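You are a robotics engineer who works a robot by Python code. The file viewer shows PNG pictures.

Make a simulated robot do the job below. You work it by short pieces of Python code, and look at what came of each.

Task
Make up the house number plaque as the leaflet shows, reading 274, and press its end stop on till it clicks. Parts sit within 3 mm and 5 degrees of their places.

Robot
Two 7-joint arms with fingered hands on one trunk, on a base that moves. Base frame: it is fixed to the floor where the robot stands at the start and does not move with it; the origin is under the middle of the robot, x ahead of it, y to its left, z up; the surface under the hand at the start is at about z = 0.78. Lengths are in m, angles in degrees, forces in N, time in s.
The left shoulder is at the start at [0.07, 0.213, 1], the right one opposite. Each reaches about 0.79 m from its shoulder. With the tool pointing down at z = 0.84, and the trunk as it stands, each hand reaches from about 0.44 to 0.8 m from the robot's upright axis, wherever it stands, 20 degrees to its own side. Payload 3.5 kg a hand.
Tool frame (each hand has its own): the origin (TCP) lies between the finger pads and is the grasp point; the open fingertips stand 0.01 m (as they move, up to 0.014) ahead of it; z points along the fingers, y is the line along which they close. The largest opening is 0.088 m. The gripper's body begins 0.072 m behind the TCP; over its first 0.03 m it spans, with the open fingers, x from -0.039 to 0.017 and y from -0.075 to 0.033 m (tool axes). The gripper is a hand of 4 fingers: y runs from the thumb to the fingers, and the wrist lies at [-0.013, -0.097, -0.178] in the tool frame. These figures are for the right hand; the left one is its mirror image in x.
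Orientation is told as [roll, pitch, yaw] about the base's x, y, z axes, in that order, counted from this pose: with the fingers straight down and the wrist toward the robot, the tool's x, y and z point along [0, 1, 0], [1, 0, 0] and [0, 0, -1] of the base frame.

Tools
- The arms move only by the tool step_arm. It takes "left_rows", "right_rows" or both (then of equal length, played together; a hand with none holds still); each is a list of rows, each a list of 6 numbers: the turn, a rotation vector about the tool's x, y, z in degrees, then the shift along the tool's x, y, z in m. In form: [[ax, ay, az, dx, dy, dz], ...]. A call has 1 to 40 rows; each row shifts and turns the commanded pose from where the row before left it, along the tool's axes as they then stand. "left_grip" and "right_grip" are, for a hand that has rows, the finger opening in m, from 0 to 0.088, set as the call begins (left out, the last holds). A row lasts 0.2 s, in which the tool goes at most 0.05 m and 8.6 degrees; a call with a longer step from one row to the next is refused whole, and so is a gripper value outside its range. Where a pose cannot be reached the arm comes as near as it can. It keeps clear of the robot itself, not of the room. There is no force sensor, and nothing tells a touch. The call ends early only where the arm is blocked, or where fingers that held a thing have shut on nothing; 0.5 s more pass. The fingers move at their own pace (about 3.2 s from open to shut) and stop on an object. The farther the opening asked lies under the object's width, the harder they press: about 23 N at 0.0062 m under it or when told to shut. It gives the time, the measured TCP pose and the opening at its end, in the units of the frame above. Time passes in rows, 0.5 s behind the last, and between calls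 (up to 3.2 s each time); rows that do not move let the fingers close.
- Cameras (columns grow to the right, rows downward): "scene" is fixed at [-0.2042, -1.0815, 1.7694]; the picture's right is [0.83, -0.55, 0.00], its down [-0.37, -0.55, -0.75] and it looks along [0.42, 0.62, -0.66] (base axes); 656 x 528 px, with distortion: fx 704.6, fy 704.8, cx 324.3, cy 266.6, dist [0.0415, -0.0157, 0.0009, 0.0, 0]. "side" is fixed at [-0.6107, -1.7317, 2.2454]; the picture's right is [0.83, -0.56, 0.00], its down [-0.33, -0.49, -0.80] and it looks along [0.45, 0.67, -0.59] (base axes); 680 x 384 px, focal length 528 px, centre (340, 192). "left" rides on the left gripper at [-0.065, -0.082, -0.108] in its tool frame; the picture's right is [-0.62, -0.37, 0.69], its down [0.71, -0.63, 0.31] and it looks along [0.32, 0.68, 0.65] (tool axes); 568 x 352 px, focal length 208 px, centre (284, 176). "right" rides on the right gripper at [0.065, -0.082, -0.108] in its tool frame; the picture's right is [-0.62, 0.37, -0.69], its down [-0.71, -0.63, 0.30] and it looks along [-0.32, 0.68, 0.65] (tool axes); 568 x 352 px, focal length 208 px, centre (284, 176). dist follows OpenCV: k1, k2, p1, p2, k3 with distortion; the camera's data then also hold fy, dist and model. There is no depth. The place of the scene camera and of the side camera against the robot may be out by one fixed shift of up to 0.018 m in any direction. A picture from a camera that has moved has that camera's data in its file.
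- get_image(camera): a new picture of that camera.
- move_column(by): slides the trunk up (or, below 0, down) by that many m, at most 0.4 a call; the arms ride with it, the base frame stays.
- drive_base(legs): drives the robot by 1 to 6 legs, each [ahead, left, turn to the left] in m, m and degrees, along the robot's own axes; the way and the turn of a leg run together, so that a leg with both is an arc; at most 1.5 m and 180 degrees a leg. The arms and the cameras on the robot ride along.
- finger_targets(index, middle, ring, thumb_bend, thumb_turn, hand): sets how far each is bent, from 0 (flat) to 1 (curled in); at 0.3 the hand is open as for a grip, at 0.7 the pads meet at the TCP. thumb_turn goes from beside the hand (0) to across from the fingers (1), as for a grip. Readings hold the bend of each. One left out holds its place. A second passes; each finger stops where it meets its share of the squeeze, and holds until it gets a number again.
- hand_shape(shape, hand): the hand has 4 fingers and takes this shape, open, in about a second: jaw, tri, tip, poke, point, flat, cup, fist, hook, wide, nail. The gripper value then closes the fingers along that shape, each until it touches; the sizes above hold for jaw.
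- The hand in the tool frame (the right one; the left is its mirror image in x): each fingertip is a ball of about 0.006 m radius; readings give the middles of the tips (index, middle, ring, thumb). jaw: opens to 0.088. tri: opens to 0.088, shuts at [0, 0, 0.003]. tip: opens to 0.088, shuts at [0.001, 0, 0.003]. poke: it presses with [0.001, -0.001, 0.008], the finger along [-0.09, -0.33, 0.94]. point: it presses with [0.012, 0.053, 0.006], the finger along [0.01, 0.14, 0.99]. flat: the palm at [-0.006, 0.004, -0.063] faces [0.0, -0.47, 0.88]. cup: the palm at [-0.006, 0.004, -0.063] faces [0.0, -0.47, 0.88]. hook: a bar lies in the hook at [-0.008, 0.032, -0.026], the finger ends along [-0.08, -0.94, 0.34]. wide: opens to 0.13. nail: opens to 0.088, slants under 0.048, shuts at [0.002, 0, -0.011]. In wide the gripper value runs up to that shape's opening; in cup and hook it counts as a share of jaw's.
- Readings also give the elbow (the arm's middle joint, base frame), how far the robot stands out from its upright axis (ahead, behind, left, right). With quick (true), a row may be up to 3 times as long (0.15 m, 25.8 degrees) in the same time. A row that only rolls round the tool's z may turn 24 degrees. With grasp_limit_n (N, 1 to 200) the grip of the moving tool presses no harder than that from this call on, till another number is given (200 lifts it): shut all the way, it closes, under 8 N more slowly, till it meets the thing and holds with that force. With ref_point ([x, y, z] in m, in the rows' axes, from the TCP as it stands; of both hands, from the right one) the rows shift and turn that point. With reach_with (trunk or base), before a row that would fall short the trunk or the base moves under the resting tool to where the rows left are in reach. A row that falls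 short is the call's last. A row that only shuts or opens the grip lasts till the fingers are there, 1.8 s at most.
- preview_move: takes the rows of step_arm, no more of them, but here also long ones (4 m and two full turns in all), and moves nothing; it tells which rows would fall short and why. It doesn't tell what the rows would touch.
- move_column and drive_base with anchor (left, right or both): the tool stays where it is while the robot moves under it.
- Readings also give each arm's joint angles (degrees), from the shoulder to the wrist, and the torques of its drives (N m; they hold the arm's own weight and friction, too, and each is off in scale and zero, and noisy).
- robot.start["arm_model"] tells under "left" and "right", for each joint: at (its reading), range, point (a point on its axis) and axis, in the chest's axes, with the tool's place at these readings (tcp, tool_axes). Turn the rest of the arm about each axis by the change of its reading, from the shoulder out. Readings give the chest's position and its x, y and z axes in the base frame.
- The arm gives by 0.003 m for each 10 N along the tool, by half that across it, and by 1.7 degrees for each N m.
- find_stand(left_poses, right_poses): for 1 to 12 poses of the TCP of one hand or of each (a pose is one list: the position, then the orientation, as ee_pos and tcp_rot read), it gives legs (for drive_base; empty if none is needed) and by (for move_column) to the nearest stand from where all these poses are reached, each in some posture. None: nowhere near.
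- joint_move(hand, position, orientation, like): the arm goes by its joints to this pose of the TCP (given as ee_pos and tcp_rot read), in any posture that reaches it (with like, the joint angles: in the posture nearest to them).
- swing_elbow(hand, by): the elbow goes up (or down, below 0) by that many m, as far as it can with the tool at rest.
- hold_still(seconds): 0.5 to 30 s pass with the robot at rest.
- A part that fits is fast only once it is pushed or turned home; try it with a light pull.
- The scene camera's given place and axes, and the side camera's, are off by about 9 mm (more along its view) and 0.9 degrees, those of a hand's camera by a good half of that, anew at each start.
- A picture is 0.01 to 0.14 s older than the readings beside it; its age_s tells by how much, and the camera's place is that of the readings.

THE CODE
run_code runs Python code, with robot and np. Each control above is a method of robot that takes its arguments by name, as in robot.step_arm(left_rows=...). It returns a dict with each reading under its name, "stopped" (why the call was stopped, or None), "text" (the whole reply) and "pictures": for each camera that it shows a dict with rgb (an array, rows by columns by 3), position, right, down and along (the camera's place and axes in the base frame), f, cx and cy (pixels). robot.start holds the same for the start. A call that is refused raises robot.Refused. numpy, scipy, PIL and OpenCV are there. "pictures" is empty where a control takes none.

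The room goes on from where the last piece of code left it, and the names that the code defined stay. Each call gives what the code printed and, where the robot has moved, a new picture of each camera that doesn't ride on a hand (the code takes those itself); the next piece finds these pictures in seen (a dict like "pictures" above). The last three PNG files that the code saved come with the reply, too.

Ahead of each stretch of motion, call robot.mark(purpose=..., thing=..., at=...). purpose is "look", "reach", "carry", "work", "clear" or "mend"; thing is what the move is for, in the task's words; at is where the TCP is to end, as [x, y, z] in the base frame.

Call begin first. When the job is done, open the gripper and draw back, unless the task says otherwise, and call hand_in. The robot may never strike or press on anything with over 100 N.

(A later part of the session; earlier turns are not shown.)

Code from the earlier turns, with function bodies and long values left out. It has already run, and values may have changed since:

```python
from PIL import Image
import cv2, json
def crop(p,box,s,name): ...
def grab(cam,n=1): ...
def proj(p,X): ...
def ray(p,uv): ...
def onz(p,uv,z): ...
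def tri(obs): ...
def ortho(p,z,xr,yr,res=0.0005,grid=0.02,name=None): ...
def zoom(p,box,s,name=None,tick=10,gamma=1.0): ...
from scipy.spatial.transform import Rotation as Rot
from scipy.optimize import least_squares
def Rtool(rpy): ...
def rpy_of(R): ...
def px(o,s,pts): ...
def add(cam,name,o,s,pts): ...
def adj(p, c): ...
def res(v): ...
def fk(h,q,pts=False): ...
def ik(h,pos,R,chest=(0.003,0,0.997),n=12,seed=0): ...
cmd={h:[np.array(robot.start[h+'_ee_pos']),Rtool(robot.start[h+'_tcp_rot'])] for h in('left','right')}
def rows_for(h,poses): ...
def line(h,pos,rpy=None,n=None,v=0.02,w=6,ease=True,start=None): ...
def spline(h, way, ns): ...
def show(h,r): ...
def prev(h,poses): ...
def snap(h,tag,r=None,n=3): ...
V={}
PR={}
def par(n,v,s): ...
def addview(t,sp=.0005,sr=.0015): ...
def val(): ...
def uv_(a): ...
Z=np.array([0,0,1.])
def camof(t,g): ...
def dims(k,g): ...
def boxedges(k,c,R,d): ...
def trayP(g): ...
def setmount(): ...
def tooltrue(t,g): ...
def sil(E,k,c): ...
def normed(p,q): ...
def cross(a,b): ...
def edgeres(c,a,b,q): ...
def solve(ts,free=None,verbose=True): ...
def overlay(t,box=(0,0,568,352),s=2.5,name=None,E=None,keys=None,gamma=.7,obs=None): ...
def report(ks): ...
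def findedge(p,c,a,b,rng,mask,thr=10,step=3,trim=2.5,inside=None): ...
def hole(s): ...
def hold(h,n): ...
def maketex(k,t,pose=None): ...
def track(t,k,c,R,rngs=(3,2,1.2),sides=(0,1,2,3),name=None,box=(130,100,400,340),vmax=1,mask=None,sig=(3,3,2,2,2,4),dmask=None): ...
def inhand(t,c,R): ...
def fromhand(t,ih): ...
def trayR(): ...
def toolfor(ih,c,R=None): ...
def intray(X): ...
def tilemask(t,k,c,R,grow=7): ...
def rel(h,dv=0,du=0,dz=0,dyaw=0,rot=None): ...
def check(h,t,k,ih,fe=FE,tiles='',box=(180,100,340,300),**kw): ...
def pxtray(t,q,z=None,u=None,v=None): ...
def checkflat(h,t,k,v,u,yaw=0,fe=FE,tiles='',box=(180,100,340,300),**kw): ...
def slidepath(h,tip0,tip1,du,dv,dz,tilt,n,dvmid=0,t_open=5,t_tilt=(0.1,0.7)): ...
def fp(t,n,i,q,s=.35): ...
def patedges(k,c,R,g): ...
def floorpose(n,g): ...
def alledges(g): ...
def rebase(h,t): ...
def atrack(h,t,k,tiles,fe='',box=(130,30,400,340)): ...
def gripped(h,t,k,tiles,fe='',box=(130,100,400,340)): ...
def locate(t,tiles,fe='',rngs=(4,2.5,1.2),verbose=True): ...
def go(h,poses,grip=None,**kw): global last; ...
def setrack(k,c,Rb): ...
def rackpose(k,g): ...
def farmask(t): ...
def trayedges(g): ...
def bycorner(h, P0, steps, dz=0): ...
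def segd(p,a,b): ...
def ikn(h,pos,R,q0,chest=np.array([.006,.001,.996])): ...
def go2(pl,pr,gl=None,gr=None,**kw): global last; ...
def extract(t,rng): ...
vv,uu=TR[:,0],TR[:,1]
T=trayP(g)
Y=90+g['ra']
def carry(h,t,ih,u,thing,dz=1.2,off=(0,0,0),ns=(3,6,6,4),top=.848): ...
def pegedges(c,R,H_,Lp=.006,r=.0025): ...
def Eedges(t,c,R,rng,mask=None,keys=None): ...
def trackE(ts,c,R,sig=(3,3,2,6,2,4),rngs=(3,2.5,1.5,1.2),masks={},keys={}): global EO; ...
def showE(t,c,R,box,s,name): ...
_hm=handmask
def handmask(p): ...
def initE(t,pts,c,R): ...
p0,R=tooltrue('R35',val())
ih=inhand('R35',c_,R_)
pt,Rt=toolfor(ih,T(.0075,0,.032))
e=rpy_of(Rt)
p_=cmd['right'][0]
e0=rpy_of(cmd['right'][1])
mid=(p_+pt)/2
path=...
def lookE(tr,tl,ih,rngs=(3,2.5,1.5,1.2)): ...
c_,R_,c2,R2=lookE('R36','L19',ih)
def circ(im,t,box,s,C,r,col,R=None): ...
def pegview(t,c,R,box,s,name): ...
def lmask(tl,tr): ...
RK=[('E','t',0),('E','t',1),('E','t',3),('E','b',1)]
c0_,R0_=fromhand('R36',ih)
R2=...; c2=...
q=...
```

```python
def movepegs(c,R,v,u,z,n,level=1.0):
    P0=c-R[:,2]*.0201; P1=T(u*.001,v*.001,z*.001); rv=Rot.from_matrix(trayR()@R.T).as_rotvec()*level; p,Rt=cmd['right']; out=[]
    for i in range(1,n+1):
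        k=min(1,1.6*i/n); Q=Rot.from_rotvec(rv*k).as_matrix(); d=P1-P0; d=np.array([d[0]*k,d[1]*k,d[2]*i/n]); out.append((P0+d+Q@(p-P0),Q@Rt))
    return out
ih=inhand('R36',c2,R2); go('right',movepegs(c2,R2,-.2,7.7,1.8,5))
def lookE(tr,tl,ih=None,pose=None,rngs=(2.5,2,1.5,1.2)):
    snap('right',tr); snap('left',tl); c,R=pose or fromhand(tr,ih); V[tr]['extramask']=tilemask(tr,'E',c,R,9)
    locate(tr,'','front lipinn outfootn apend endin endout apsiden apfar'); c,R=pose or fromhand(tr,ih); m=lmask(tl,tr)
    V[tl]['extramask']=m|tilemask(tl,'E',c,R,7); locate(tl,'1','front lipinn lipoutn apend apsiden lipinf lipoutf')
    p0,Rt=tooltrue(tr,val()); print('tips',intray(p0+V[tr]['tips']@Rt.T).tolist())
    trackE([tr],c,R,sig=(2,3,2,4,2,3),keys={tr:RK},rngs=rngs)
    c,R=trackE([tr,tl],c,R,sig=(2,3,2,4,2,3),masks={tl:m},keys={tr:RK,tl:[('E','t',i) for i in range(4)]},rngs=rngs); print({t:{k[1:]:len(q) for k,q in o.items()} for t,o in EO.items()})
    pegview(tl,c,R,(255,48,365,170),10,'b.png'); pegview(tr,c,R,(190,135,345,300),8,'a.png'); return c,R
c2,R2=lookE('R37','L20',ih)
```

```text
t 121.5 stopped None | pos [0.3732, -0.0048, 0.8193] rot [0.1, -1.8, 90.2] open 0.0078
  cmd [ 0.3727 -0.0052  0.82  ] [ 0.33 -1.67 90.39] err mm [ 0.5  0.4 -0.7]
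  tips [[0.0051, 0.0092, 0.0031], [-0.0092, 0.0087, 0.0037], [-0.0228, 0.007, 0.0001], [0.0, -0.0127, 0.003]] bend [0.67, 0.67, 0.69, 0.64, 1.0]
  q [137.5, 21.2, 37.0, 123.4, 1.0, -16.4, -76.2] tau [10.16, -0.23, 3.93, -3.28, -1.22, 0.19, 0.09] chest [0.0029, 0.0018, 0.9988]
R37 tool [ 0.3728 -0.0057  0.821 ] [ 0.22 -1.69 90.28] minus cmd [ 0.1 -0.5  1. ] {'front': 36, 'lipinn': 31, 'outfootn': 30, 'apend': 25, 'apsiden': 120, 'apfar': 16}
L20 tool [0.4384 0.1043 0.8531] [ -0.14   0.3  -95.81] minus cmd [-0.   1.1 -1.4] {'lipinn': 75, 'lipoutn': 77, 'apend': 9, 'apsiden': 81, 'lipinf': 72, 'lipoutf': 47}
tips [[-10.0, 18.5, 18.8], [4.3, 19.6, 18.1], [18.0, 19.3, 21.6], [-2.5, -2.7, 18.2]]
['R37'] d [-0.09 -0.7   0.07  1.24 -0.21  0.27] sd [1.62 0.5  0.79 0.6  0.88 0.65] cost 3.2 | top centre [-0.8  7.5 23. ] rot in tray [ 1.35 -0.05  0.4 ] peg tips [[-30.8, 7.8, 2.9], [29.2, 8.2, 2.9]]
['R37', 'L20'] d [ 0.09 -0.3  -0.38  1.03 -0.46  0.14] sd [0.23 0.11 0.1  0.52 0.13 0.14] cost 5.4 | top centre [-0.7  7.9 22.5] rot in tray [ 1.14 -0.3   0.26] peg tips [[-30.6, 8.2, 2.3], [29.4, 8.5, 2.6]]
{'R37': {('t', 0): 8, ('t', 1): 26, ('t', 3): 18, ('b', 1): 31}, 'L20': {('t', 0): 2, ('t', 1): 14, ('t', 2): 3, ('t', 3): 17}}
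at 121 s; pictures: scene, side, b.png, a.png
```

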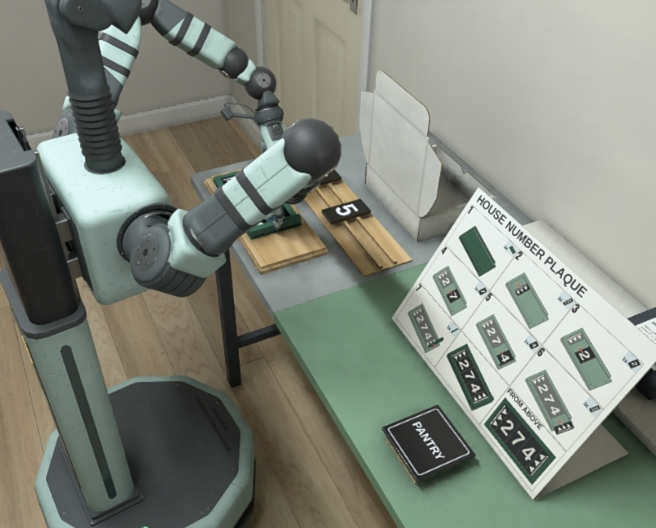

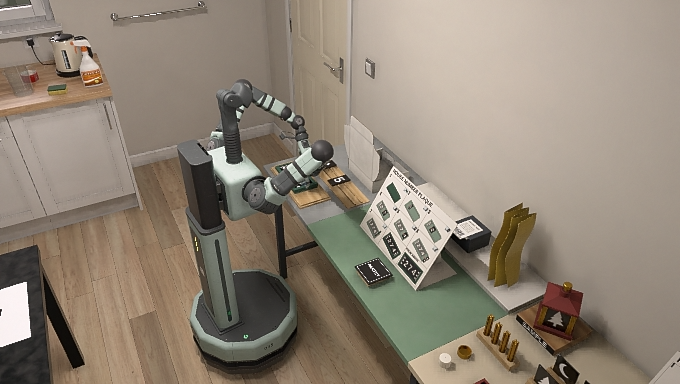

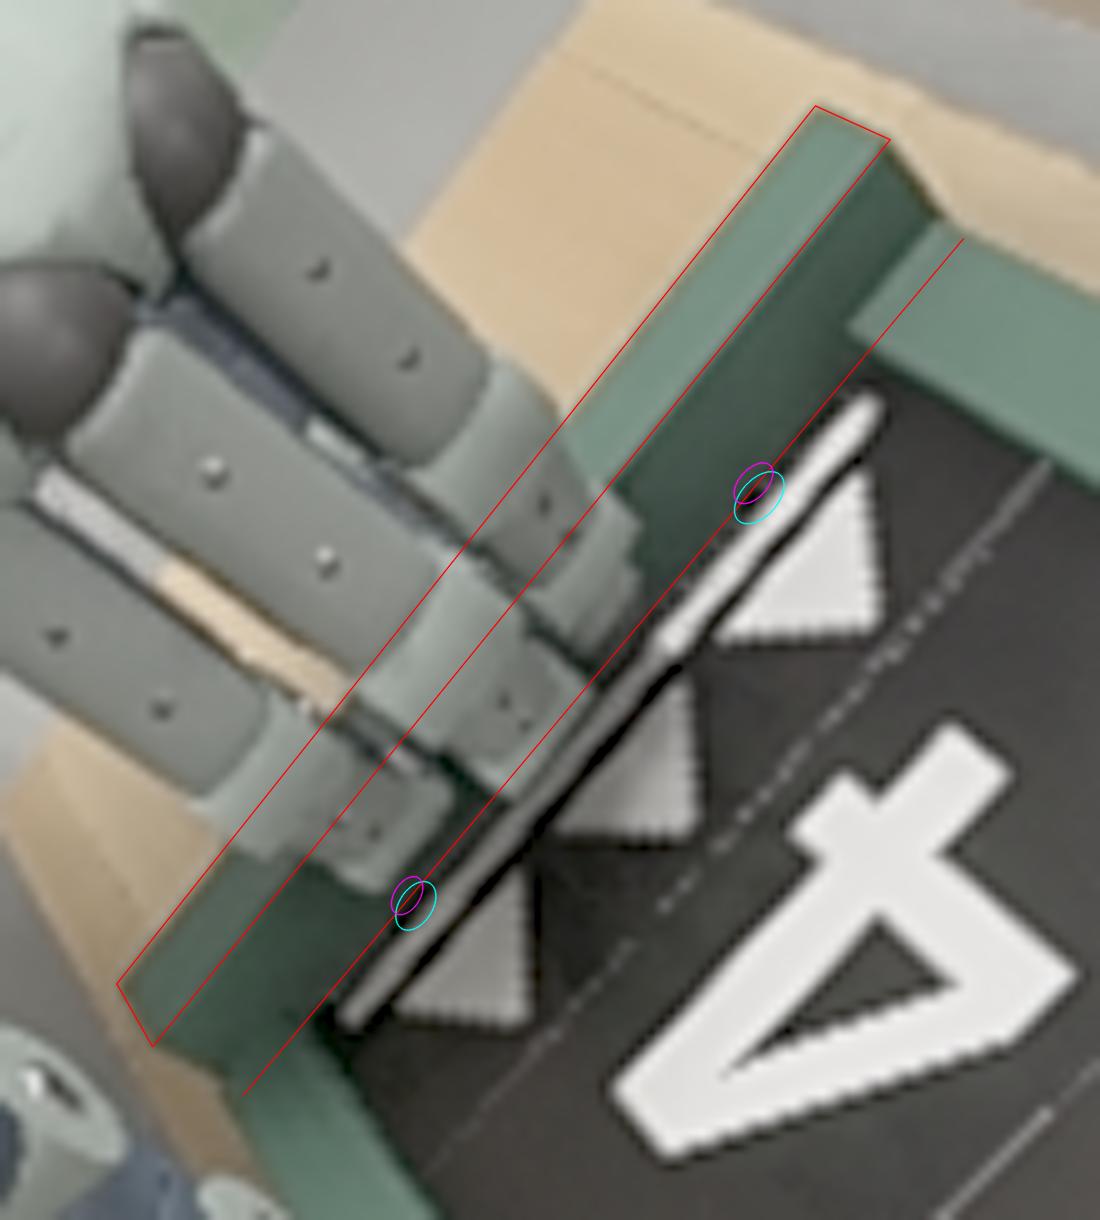

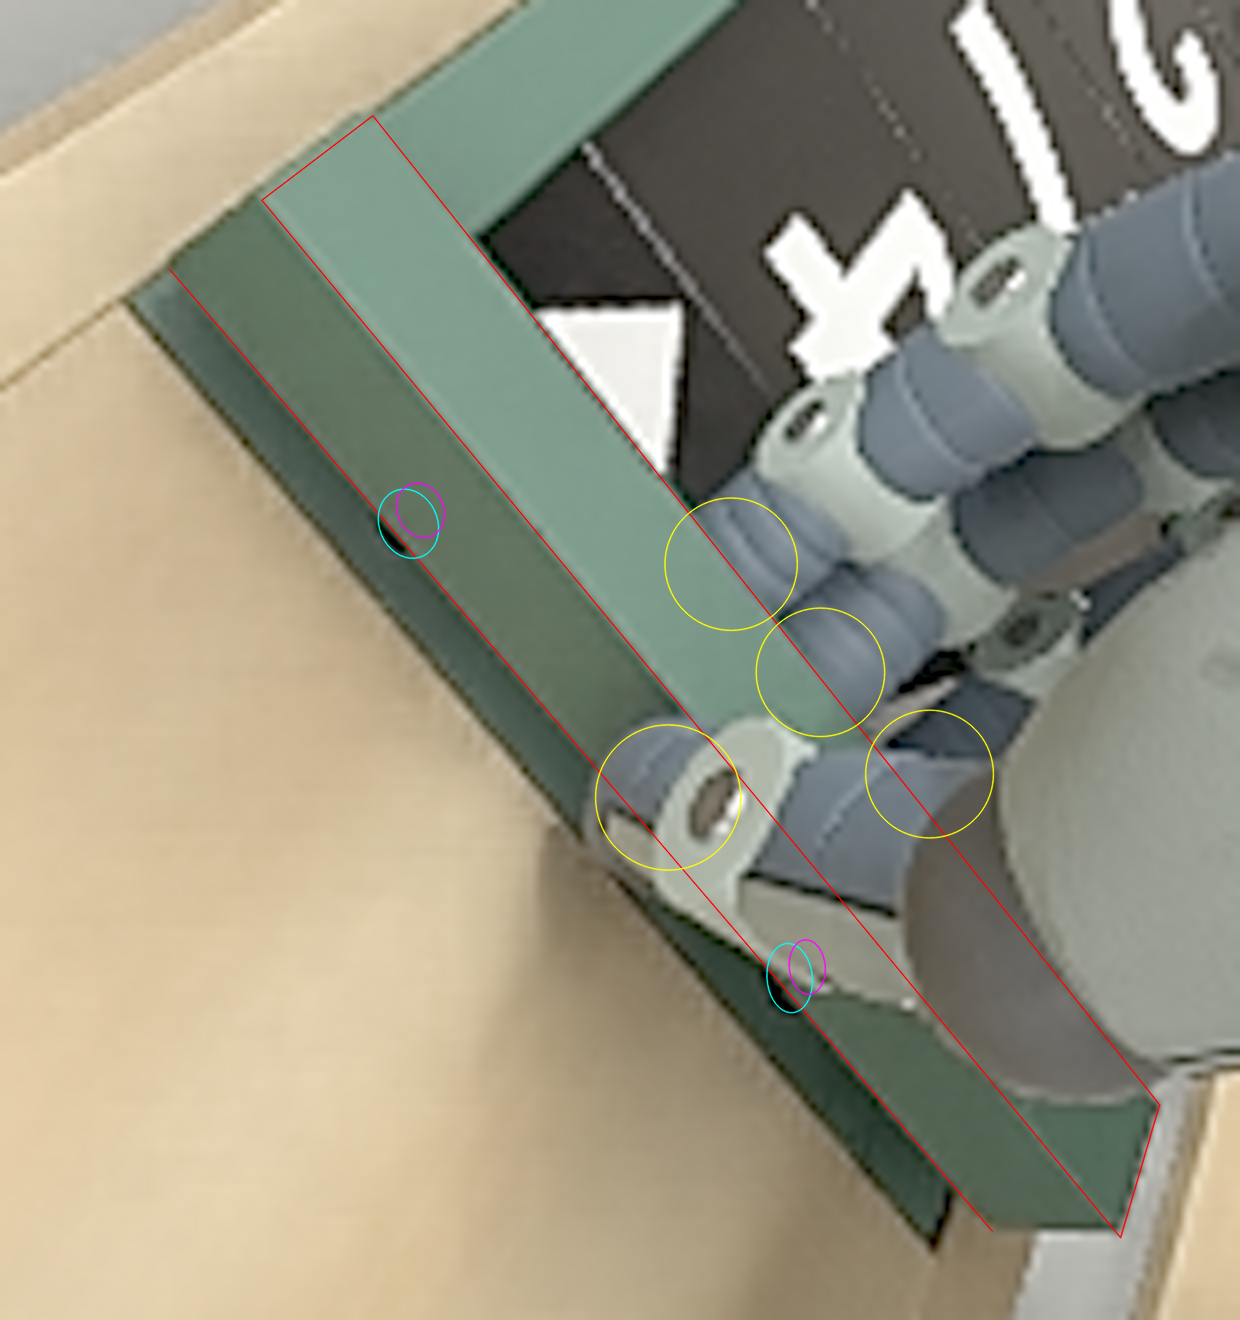

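```python
print(cmd)
print(intray(c2))
ih=inhand('R37',c2,R2)
c3,R3=lookE('R38','L21',ih=ih)
```

```text
{'left': [array([0.43846888, 0.10317005, 0.8544797 ]), array([[ 0.9945219 , -0.10452846,  0.        ],
       [-0.10452846, -0.9945219 ,  0.        ],
       [ 0.        ,  0.        , -1.        ]])], 'right': [array([ 0.37266371, -0.00522925,  0.82001361]), array([[-0.99995933, -0.00684451, -0.00587365],
       [-0.00701301,  0.99955006,  0.02916317],
       [ 0.0056714 ,  0.02920318, -0.99955741]])]}
[-0.7  7.9 22.5]
R38 tool [ 0.3728 -0.0057  0.821 ] [ 0.22 -1.69 90.28] minus cmd [ 0.1 -0.5  1. ] {'front': 36, 'lipinn': 31, 'outfootn': 30, 'apend': 25, 'apsiden': 120, 'apfar': 16}
L21 tool [0.4384 0.1043 0.8531] [ -0.14   0.3  -95.81] minus cmd [-0.   1.1 -1.4] {'lipinn': 75, 'lipoutn': 77, 'apend': 9, 'apsiden': 81, 'lipinf': 72, 'lipoutf': 47}
tips [[-10.0, 18.5, 18.8], [4.3, 19.6, 18.1], [18.0, 19.3, 21.6], [-2.5, -2.7, 18.2]]
['R38'] d [-0.23 -0.48  0.55  0.31  0.31  0.15] sd [1.62 0.5  0.78 0.6  0.89 0.65] cost 3.1 | top centre [-0.9  7.4 23.1] rot in tray [1.45 0.02 0.42] peg tips [[-30.9, 7.7, 3.0], [29.1, 8.2, 3.0]]
['R38', 'L21'] d [-0.02 -0.01  0.02  0.02  0.    0.  ] sd [0.22 0.11 0.1  0.52 0.13 0.14] cost 5.2 | top centre [-0.7  7.9 22.5] rot in tray [ 1.16 -0.29  0.27] peg tips [[-30.6, 8.2, 2.3], [29.4, 8.5, 2.6]]
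{'R38': {('t', 0): 8, ('t', 1): 26, ('t', 3): 18, ('b', 1): 31}, 'L21': {('t', 0): 2, ('t', 1): 14, ('t', 2): 3, ('t', 3): 17}}
at 121 s; pictures: b.png, a.png
```

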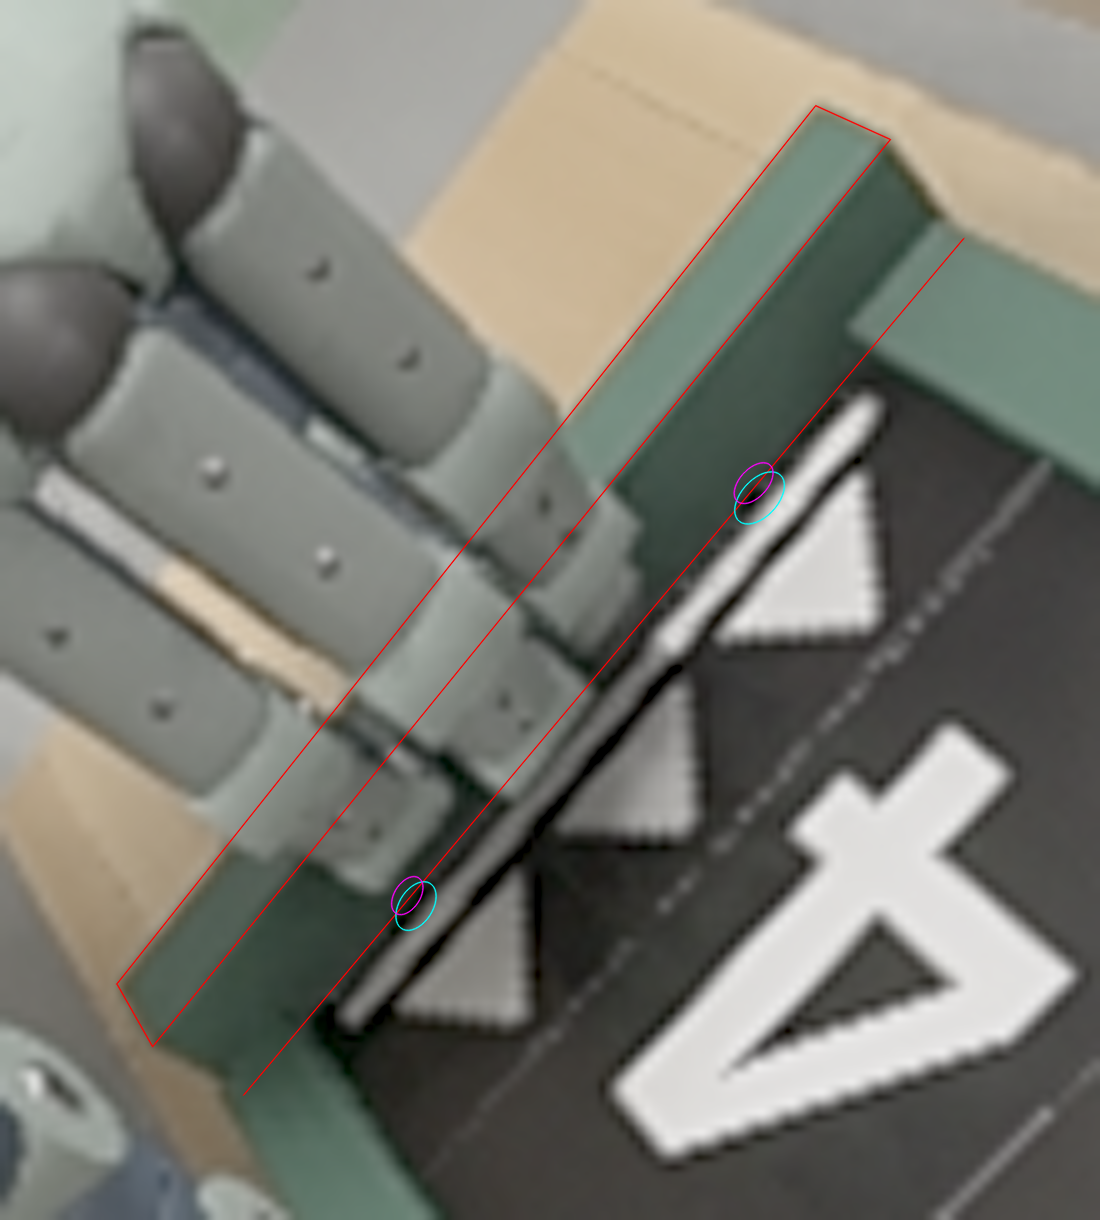

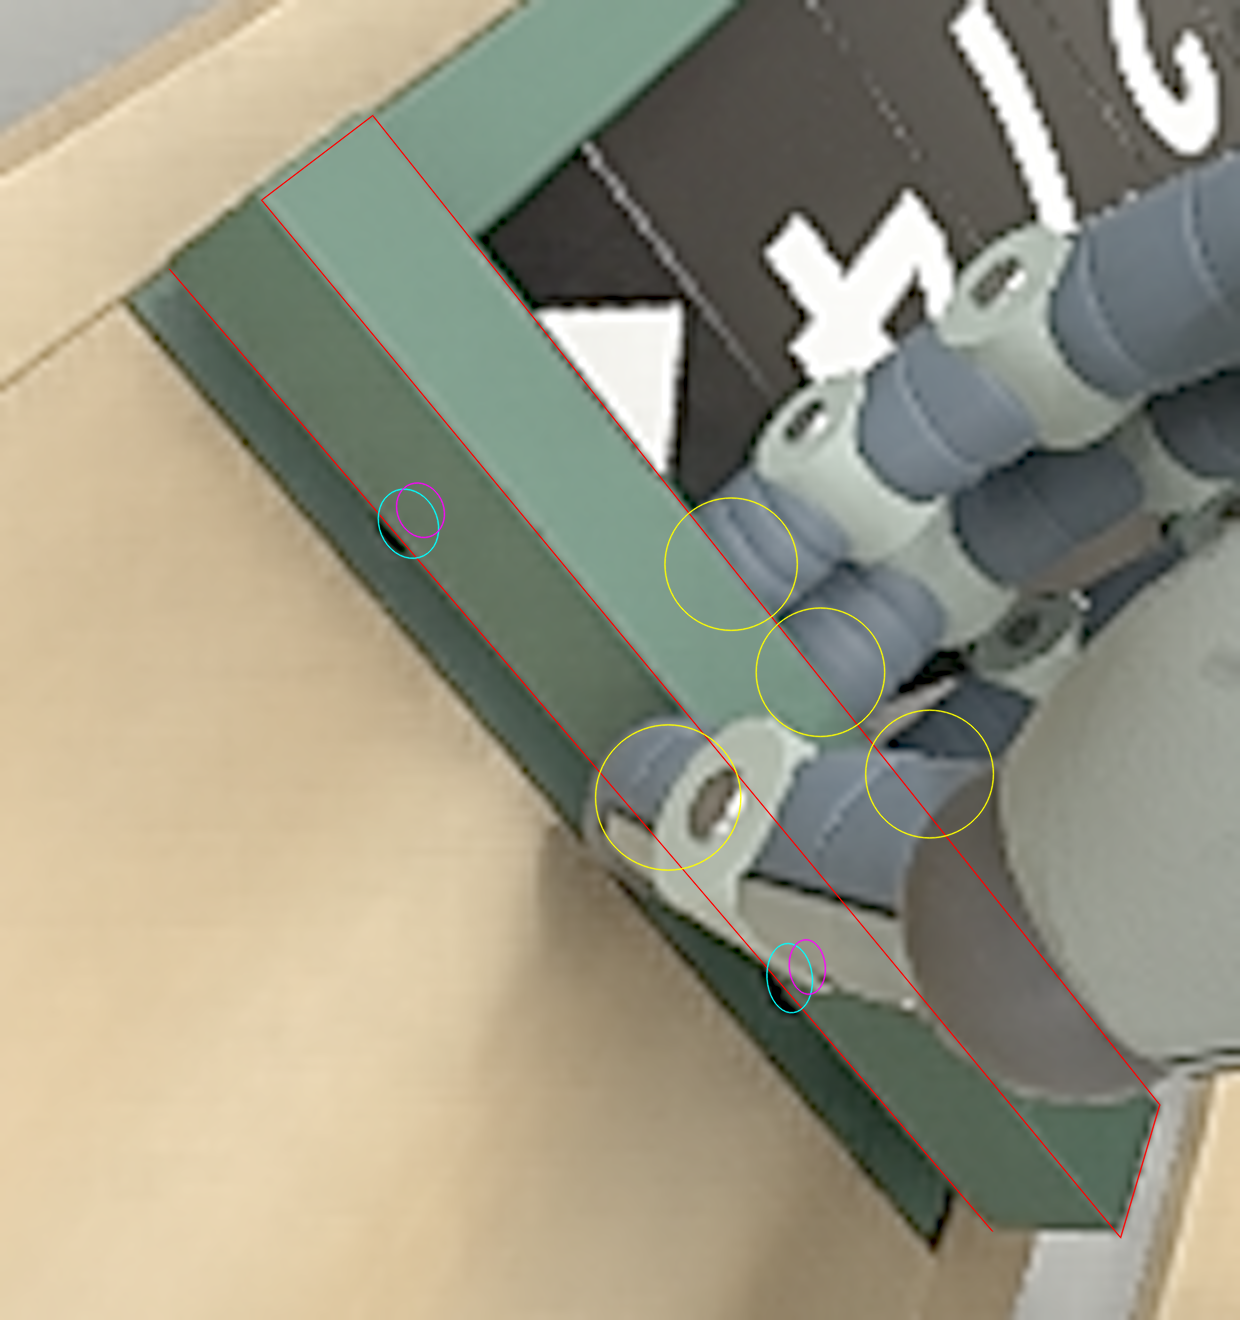

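```python
P=movepegs(c3,R3,-.2,7.85,-2.6,5,level=0.6)
print([np.round(p[0],4) for p in P])
robot.mark(purpose='carry',thing='end stop',at=[float(x) for x in P[-1][0]])
ih=inhand('R38',c3,R3)
r=go('right',P)
c4,R4=lookE('R39','L22',ih=ih)
print(r['right_joint_torques'] if 'right_joint_torques' in r else [k for k in r])
```

```text
[array([ 0.3728, -0.0053,  0.819 ]), array([ 0.3729, -0.0054,  0.818 ]), array([ 0.3731, -0.0055,  0.817 ]), array([ 0.3731, -0.0055,  0.816 ]), array([ 0.3731, -0.0055,  0.815 ])]
t 122.6 stopped None | pos [0.3732, -0.0046, 0.8152] rot [0.4, -1.4, 90.4] open 0.0082
  cmd [ 0.3731 -0.0055  0.815 ] [ 0.57 -1.   90.23] err mm [0.1 0.9 0.2]
  tips [[0.0043, 0.0087, 0.0034], [-0.0092, 0.0087, 0.0037], [-0.0228, 0.007, 0.0001], [0.0, -0.0127, 0.003]] bend [0.67, 0.67, 0.69, 0.64, 1.0]
  q [136.9, 20.7, 36.9, 123.1, 1.1, -16.2, -76.2] tau [8.68, -0.31, 2.8, -1.85, -0.79, -0.04, 0.08] chest [0.0028, 0.0017, 0.9988]
R39 tool [ 0.3729 -0.0061  0.8169] [ 0.28 -1.29 90.2 ] minus cmd [-0.2 -0.6  1.9] {'lipinn': 33, 'outfootn': 31, 'apend': 26, 'apsiden': 121, 'apfar': 16}
L22 tool [0.4384 0.1043 0.8531] [ -0.14   0.31 -95.81] minus cmd [-0.1  1.1 -1.4] {'lipinn': 79, 'lipoutn': 77, 'apend': 10, 'apsiden': 80, 'lipinf': 72, 'lipoutf': 46}
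tips [[-9.0, 17.7, 14.2], [4.4, 19.2, 13.9], [18.2, 18.9, 17.4], [-2.4, -3.1, 14.1]]
['R39'] d [-0.   -0.58  1.03  0.83  0.29 -0.02] sd [1.61 0.56 0.85 0.62 0.95 0.69] cost 4.9 | top centre [-0.5  7.  19.4] rot in tray [1.58 0.01 0.18] peg tips [[-30.5, 7.4, -0.6], [29.5, 7.6, -0.6]]
['R39', 'L22'] d [ 0.39  0.11  0.17  0.29 -0.2  -0.26] sd [0.22 0.11 0.1  0.53 0.13 0.15] cost 7.3 | top centre [-0.2  7.7 18.6] rot in tray [ 1.03 -0.47 -0.07] peg tips [[-30.0, 8.1, -1.7], [30.0, 8.0, -1.2]]
{'R39': {('t', 0): 8, ('t', 1): 26, ('t', 3): 18, ('b', 1): 30}, 'L22': {('t', 0): 2, ('t', 1): 14, ('t', 2): 3, ('t', 3): 16}}
['stopped', 'text', 'time', 'left_ee_pos', 'left_tcp_rot', 'left_opening', 'left_shape', 'left_bend', 'left_fingertips', 'left_joint angles', 'left_joint torques', 'left_elbow', 'right_ee_pos', 'right_tcp_rot', 'right_opening', 'right_shape', 'right_bend', 'right_fingertips', 'right_joint angles', 'right_joint torques', 'right_elbow', "right joints allow a turn about the tool's z of", 'trunk travel left (down, up)', 'robot x, y, heading', 'stands out', 'chest position', 'chest axes', 'pictures']
at 123 s; pictures: scene, side, b.png, a.png
```

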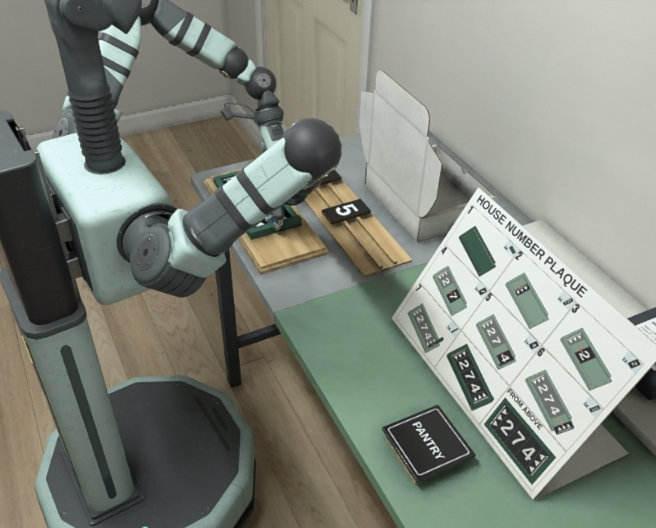

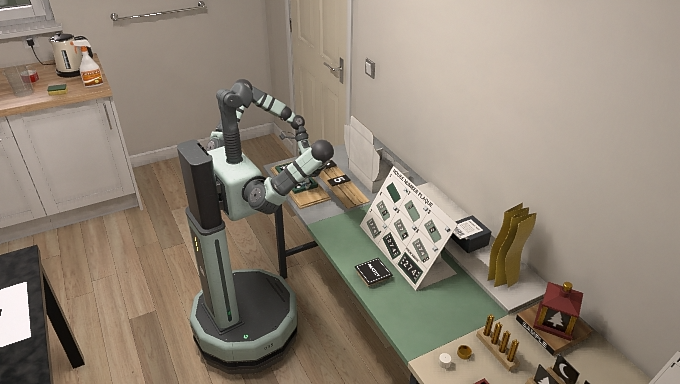

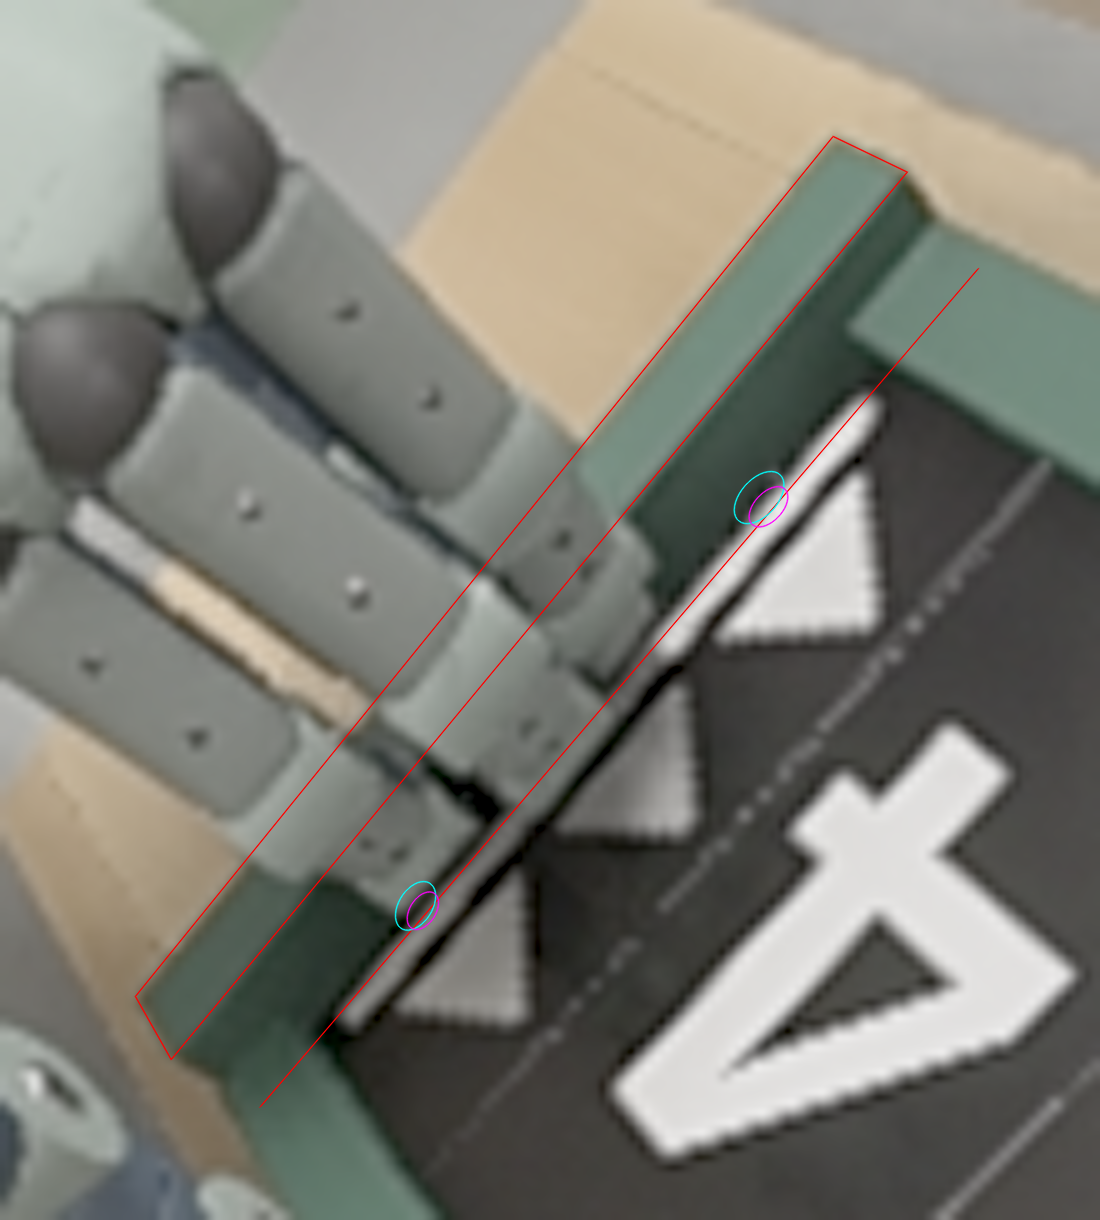

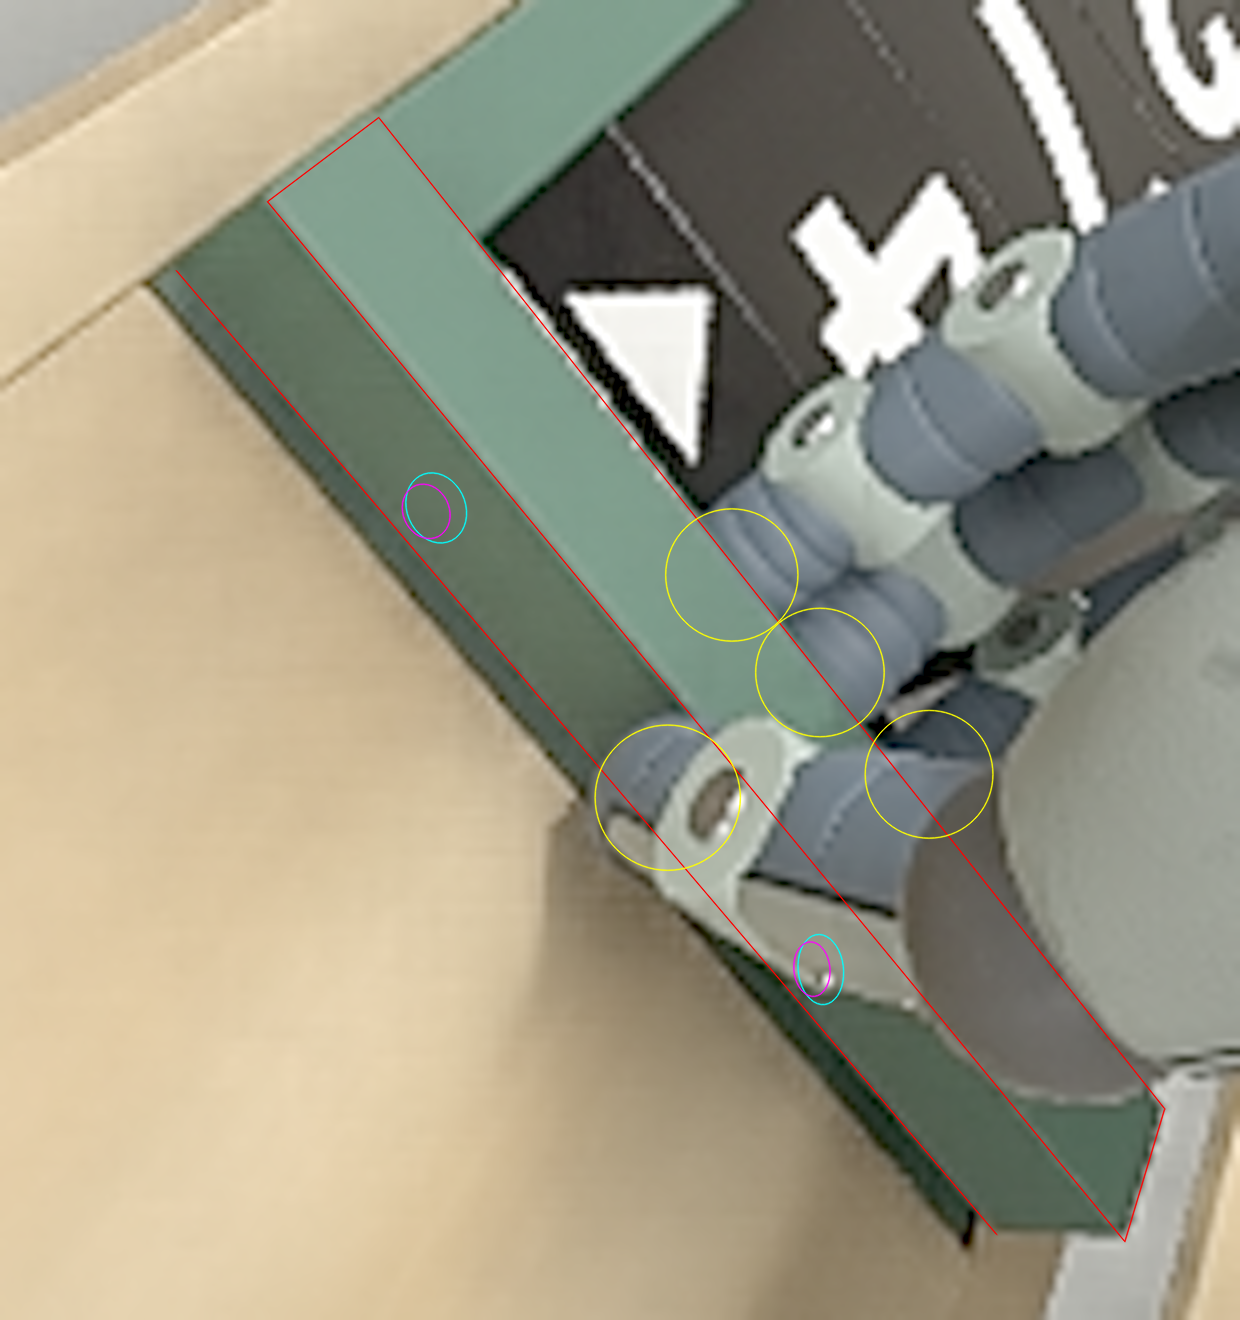

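```python
off=tooltrue('R38',val())[0]-np.array([0.37266371,-0.00522925,0.82001361]); print('off',off)
tgt=T(.0025,-.002,.031)-off
p0=cmd['right'][0]; e0=rpy_of(cmd['right'][1]); print(intray(p0+off),e0,tgt)
w1=np.r_[p0+Z*.0012,e0]
w2=np.r_[p0+Z*.009-uu*.003,0.3,-.5,88]
P=spline('right',[w1,w2,np.r_[tgt,0,0,Y]],[3,2,2])
print([intray(p[0]+off).tolist() for p in P])
prev('right',P)
robot.mark(purpose='reach',thing='end stop',at=[float(x) for x in tgt])
r=go('right',P,grip=0.024)
c5,R5=lookE('R40','L23',pose=(T(.0079,0,.0175),trayR()))
```

```text
off [ 0.00014036 -0.00049884  0.00102533]
[-3.4  9.6 16.5] [ 0.57408452 -1.00241272 90.22565042] [ 0.37378882 -0.01271356  0.82945437]
[[-3.4, 9.6, 16.7], [-3.4, 9.6, 17.1], [-3.4, 9.6, 17.7], [-3.5, 8.5, 21.0], [-3.4, 6.6, 25.5], [-2.7, 4.1, 29.1], [-2.0, 2.5, 31.0]]
max step 2.4 0.005 7
every row is in reach
right fingertips at the last pose, as now bent (base frame): [[0.37, -0.004, 0.826], [0.383, -0.006, 0.826], [0.397, -0.009, 0.83], [0.372, -0.026, 0.826]]
t 125.2 stopped None | pos [0.3731, -0.0134, 0.8286] rot [-0.2, -0.2, 83.8] open 0.0252
  cmd [ 0.3738 -0.0127  0.8295] [ 0.    0.   83.92] err mm [-0.7 -0.7 -0.9]
  tips [[0.0043, 0.018, 0.0041], [-0.0091, 0.0187, 0.003], [-0.0226, 0.0177, 0.001], [0.0003, -0.0185, 0.0024]] bend [0.58, 0.59, 0.59, 0.57, 1.0]
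  q [140.2, 22.4, 38.0, 126.0, 4.7, -13.0, -70.3] tau [10.18, -0.36, 3.73, -2.95, -0.9, 0.17, 0.16] chest [0.0027, 0.0017, 0.9988]
R40 tool [ 0.374  -0.0134  0.829 ] [-0.21 -0.21 83.84] minus cmd [ 0.2 -0.7 -0.4] {'lipinn': 36, 'outfootn': 34, 'apend': 34, 'endin': 15, 'endout': 25, 'apsiden': 119, 'apfar': 19}
L23 tool [0.4383 0.1042 0.8532] [ -0.14   0.32 -95.81] minus cmd [-0.1  1.1 -1.2] {'lipinn': 75, 'lipoutn': 77, 'apend': 13, 'apsiden': 82, 'lipinf': 71, 'lipoutf': 47}
tips [[-6.2, 20.4, 25.5], [7.2, 21.0, 26.7], [20.7, 20.0, 28.7], [-2.3, -16.1, 27.1]]
['R40'] d [-0.06 -1.66  1.43 -3.39  0.35  0.32] sd [2.   0.83 1.15 0.67 1.51 1.12] cost 3.3 | top centre [ 0.1  6.2 18.9] rot in tray [-3.39  0.35  0.31] peg tips [[-30.0, 4.9, -0.9], [30.0, 5.2, -1.3]]
['R40', 'L23'] d [-0.03  0.2  -1.1  -1.87 -0.02  0.17] sd [0.21 0.16 0.15 0.73 0.22 0.23] cost 9.6 | top centre [-0.1  8.1 16.4] rot in tray [-1.87 -0.02  0.17] peg tips [[-30.0, 7.4, -3.7], [30.0, 7.5, -3.6]]
{'R40': {('t', 1): 28, ('t', 3): 20, ('b', 1): 15}, 'L23': {('t', 0): 2, ('t', 1): 17, ('t', 2): 3, ('t', 3): 20}}
at 125 s; pictures: scene, side, b.png, a.png
```

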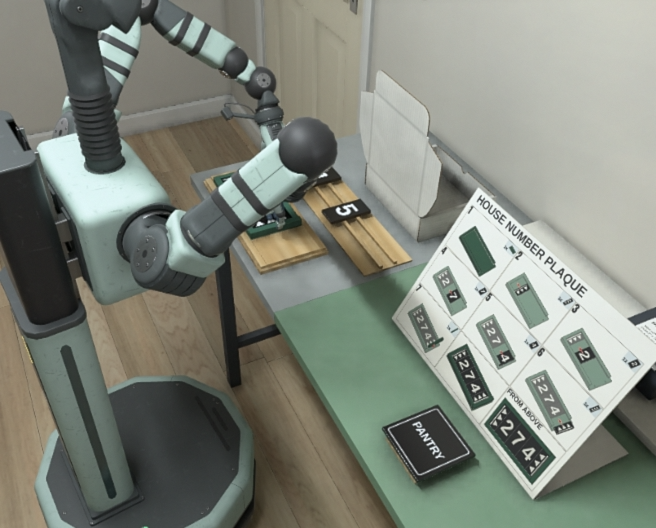

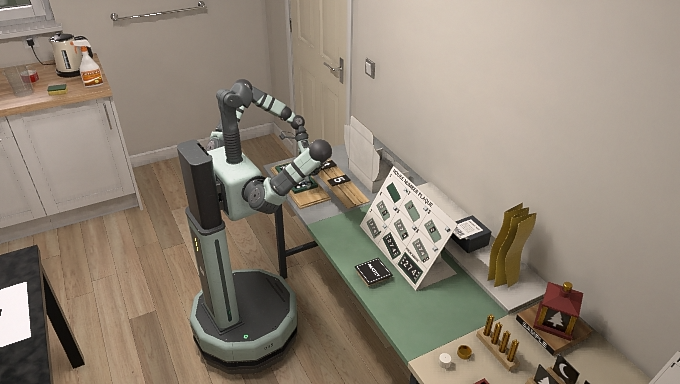

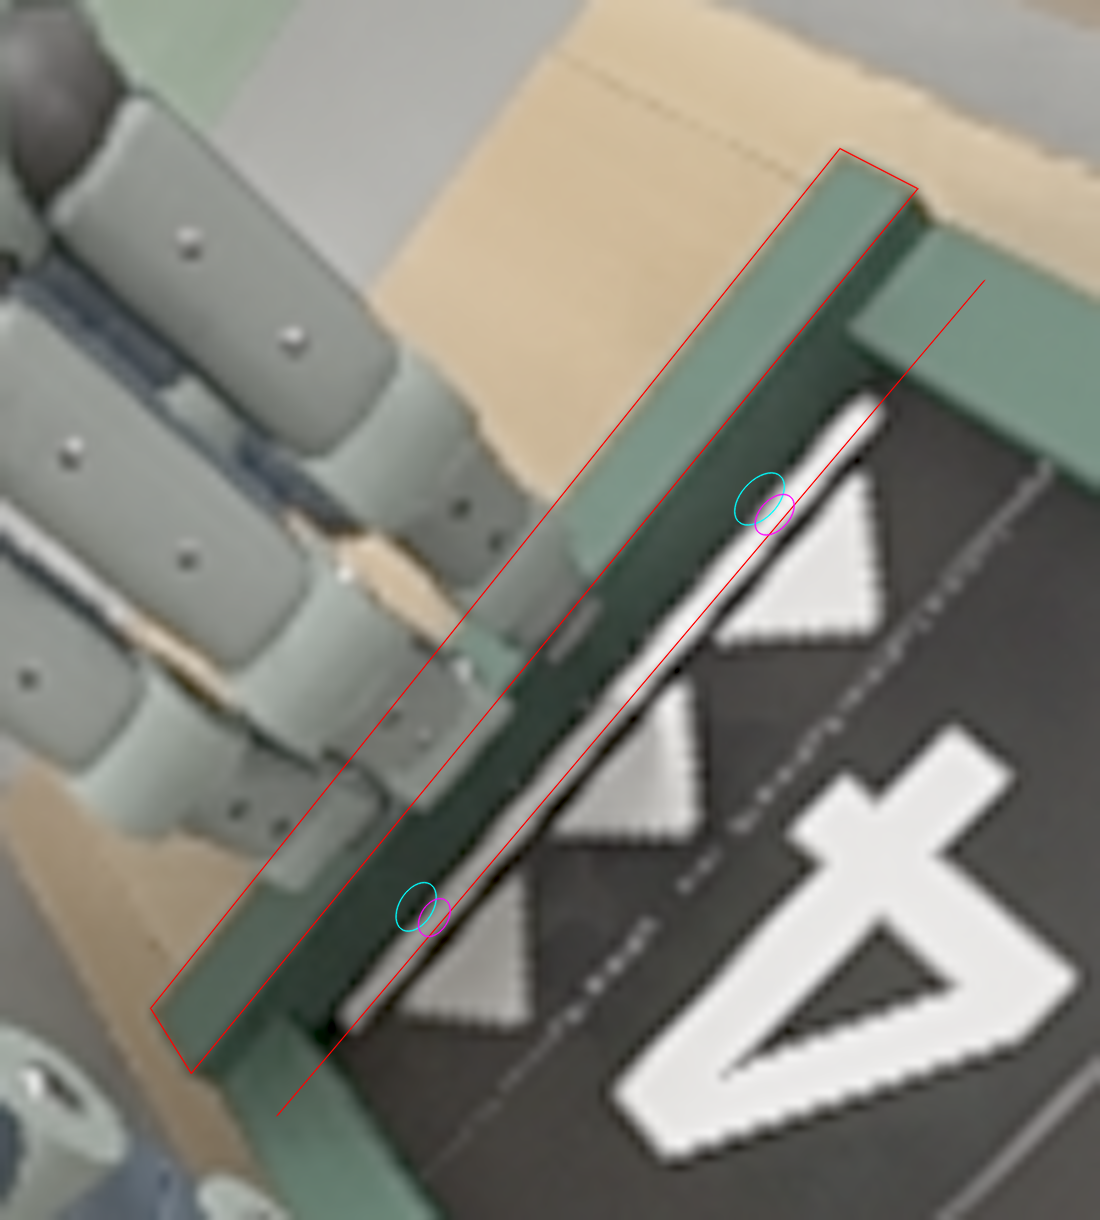

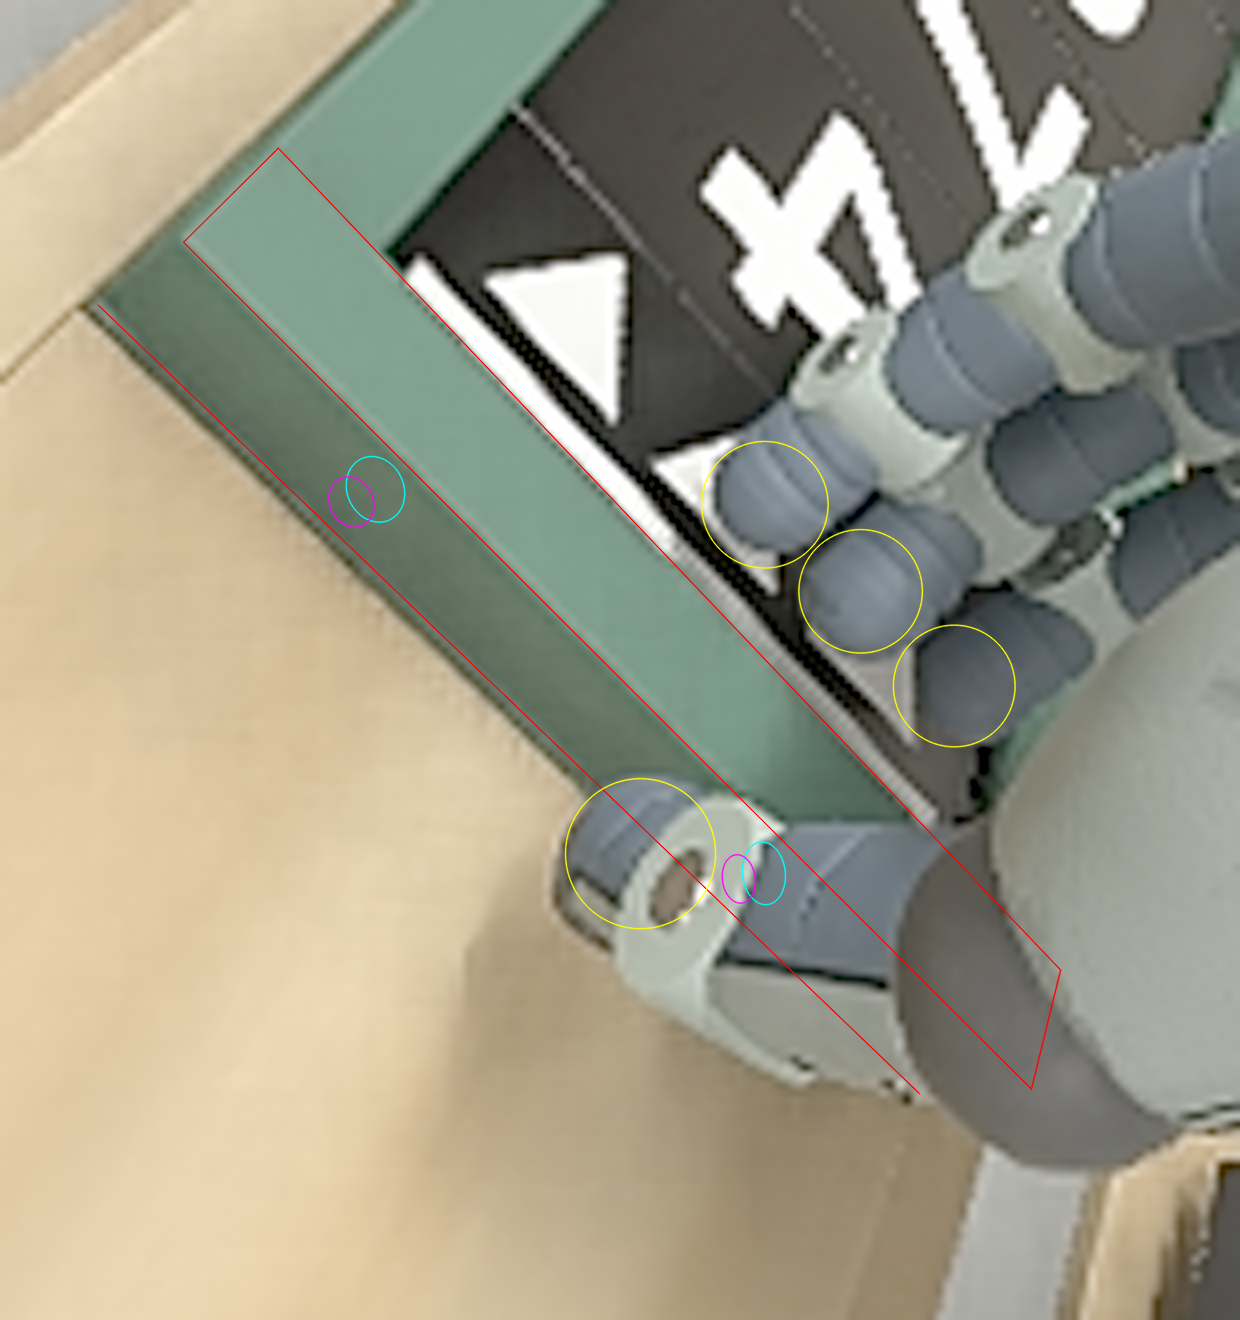

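```python
P=hold('right',1)+[rel('right',0,0,-1.2),rel('right',0,0,-2.4),rel('right',0,0,-3.4)]
robot.mark(purpose='reach',thing='end stop',at=[float(x) for x in P[-1][0]])
r=go('right',P,grip=0.0,grasp_limit_n=23)
c6,R6=lookE('R41','L24',pose=(c5,R5))
```

```text
t 127.3 stopped None | pos [0.3742, -0.013, 0.8255] rot [-0.2, -0.2, 83.8] open 0.0001
  cmd [ 0.3738 -0.0127  0.8261] [ 0.    0.   83.92] err mm [ 0.4 -0.3 -0.6]
  tips [[0.0062, 0.0009, 0.0039], [-0.0106, 0.0009, 0.0038], [-0.0235, 0.0035, 0.0002], [-0.0016, -0.0055, 0.0019]] bend [0.7, 0.71, 0.71, 0.71, 1.0]
  q [139.8, 22.2, 37.8, 126.1, 4.5, -12.4, -70.5] tau [9.89, 0.43, 3.63, -2.88, -1.02, 0.06, 0.12] chest [0.0027, 0.0017, 0.9988]
R41 tool [ 0.3732 -0.0128  0.826 ] [-0.12 -0.11 83.82] minus cmd [-0.6 -0.1 -0.1] {'lipinn': 37, 'outfootn': 35, 'apend': 27, 'apsiden': 120, 'apfar': 22}
L24 tool [0.4383 0.1043 0.8532] [ -0.14   0.32 -95.81] minus cmd [-0.1  1.1 -1.3] {'lipinn': 71, 'lipoutn': 77, 'apend': 13, 'apsiden': 80, 'lipinf': 71, 'lipoutf': 48}
tips [[-8.9, 3.7, 22.6], [7.9, 3.7, 22.7], [20.8, 6.2, 26.4], [-1.1, -2.7, 24.6]]
['R41'] d [ 0.06 -3.58  4.6  -3.66  2.23  1.37] sd [2.   0.79 1.22 0.63 1.4  1.03] cost 7.3 | top centre [ 0.4  4.5 21. ] rot in tray [-5.51  2.3   1.39] peg tips [[-30.3, 1.9, 2.3], [29.6, 3.3, -0.1]]
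['R41', 'L24'] d [ 0.07  0.23  0.15  0.96 -0.02  0.13] sd [0.21 0.2  0.17 0.66 0.24 0.28] cost 7.7 | top centre [-0.   8.3 16.5] rot in tray [-0.91 -0.04  0.3 ] peg tips [[-30.0, 7.9, -3.5], [30.0, 8.2, -3.5]]
{'R41': {('t', 1): 19, ('t', 3): 18, ('b', 1): 16}, 'L24': {('t', 0): 2, ('t', 1): 16, ('t', 2): 3, ('t', 3): 19}}
at 128 s; pictures: scene, side, b.png, a.png
```

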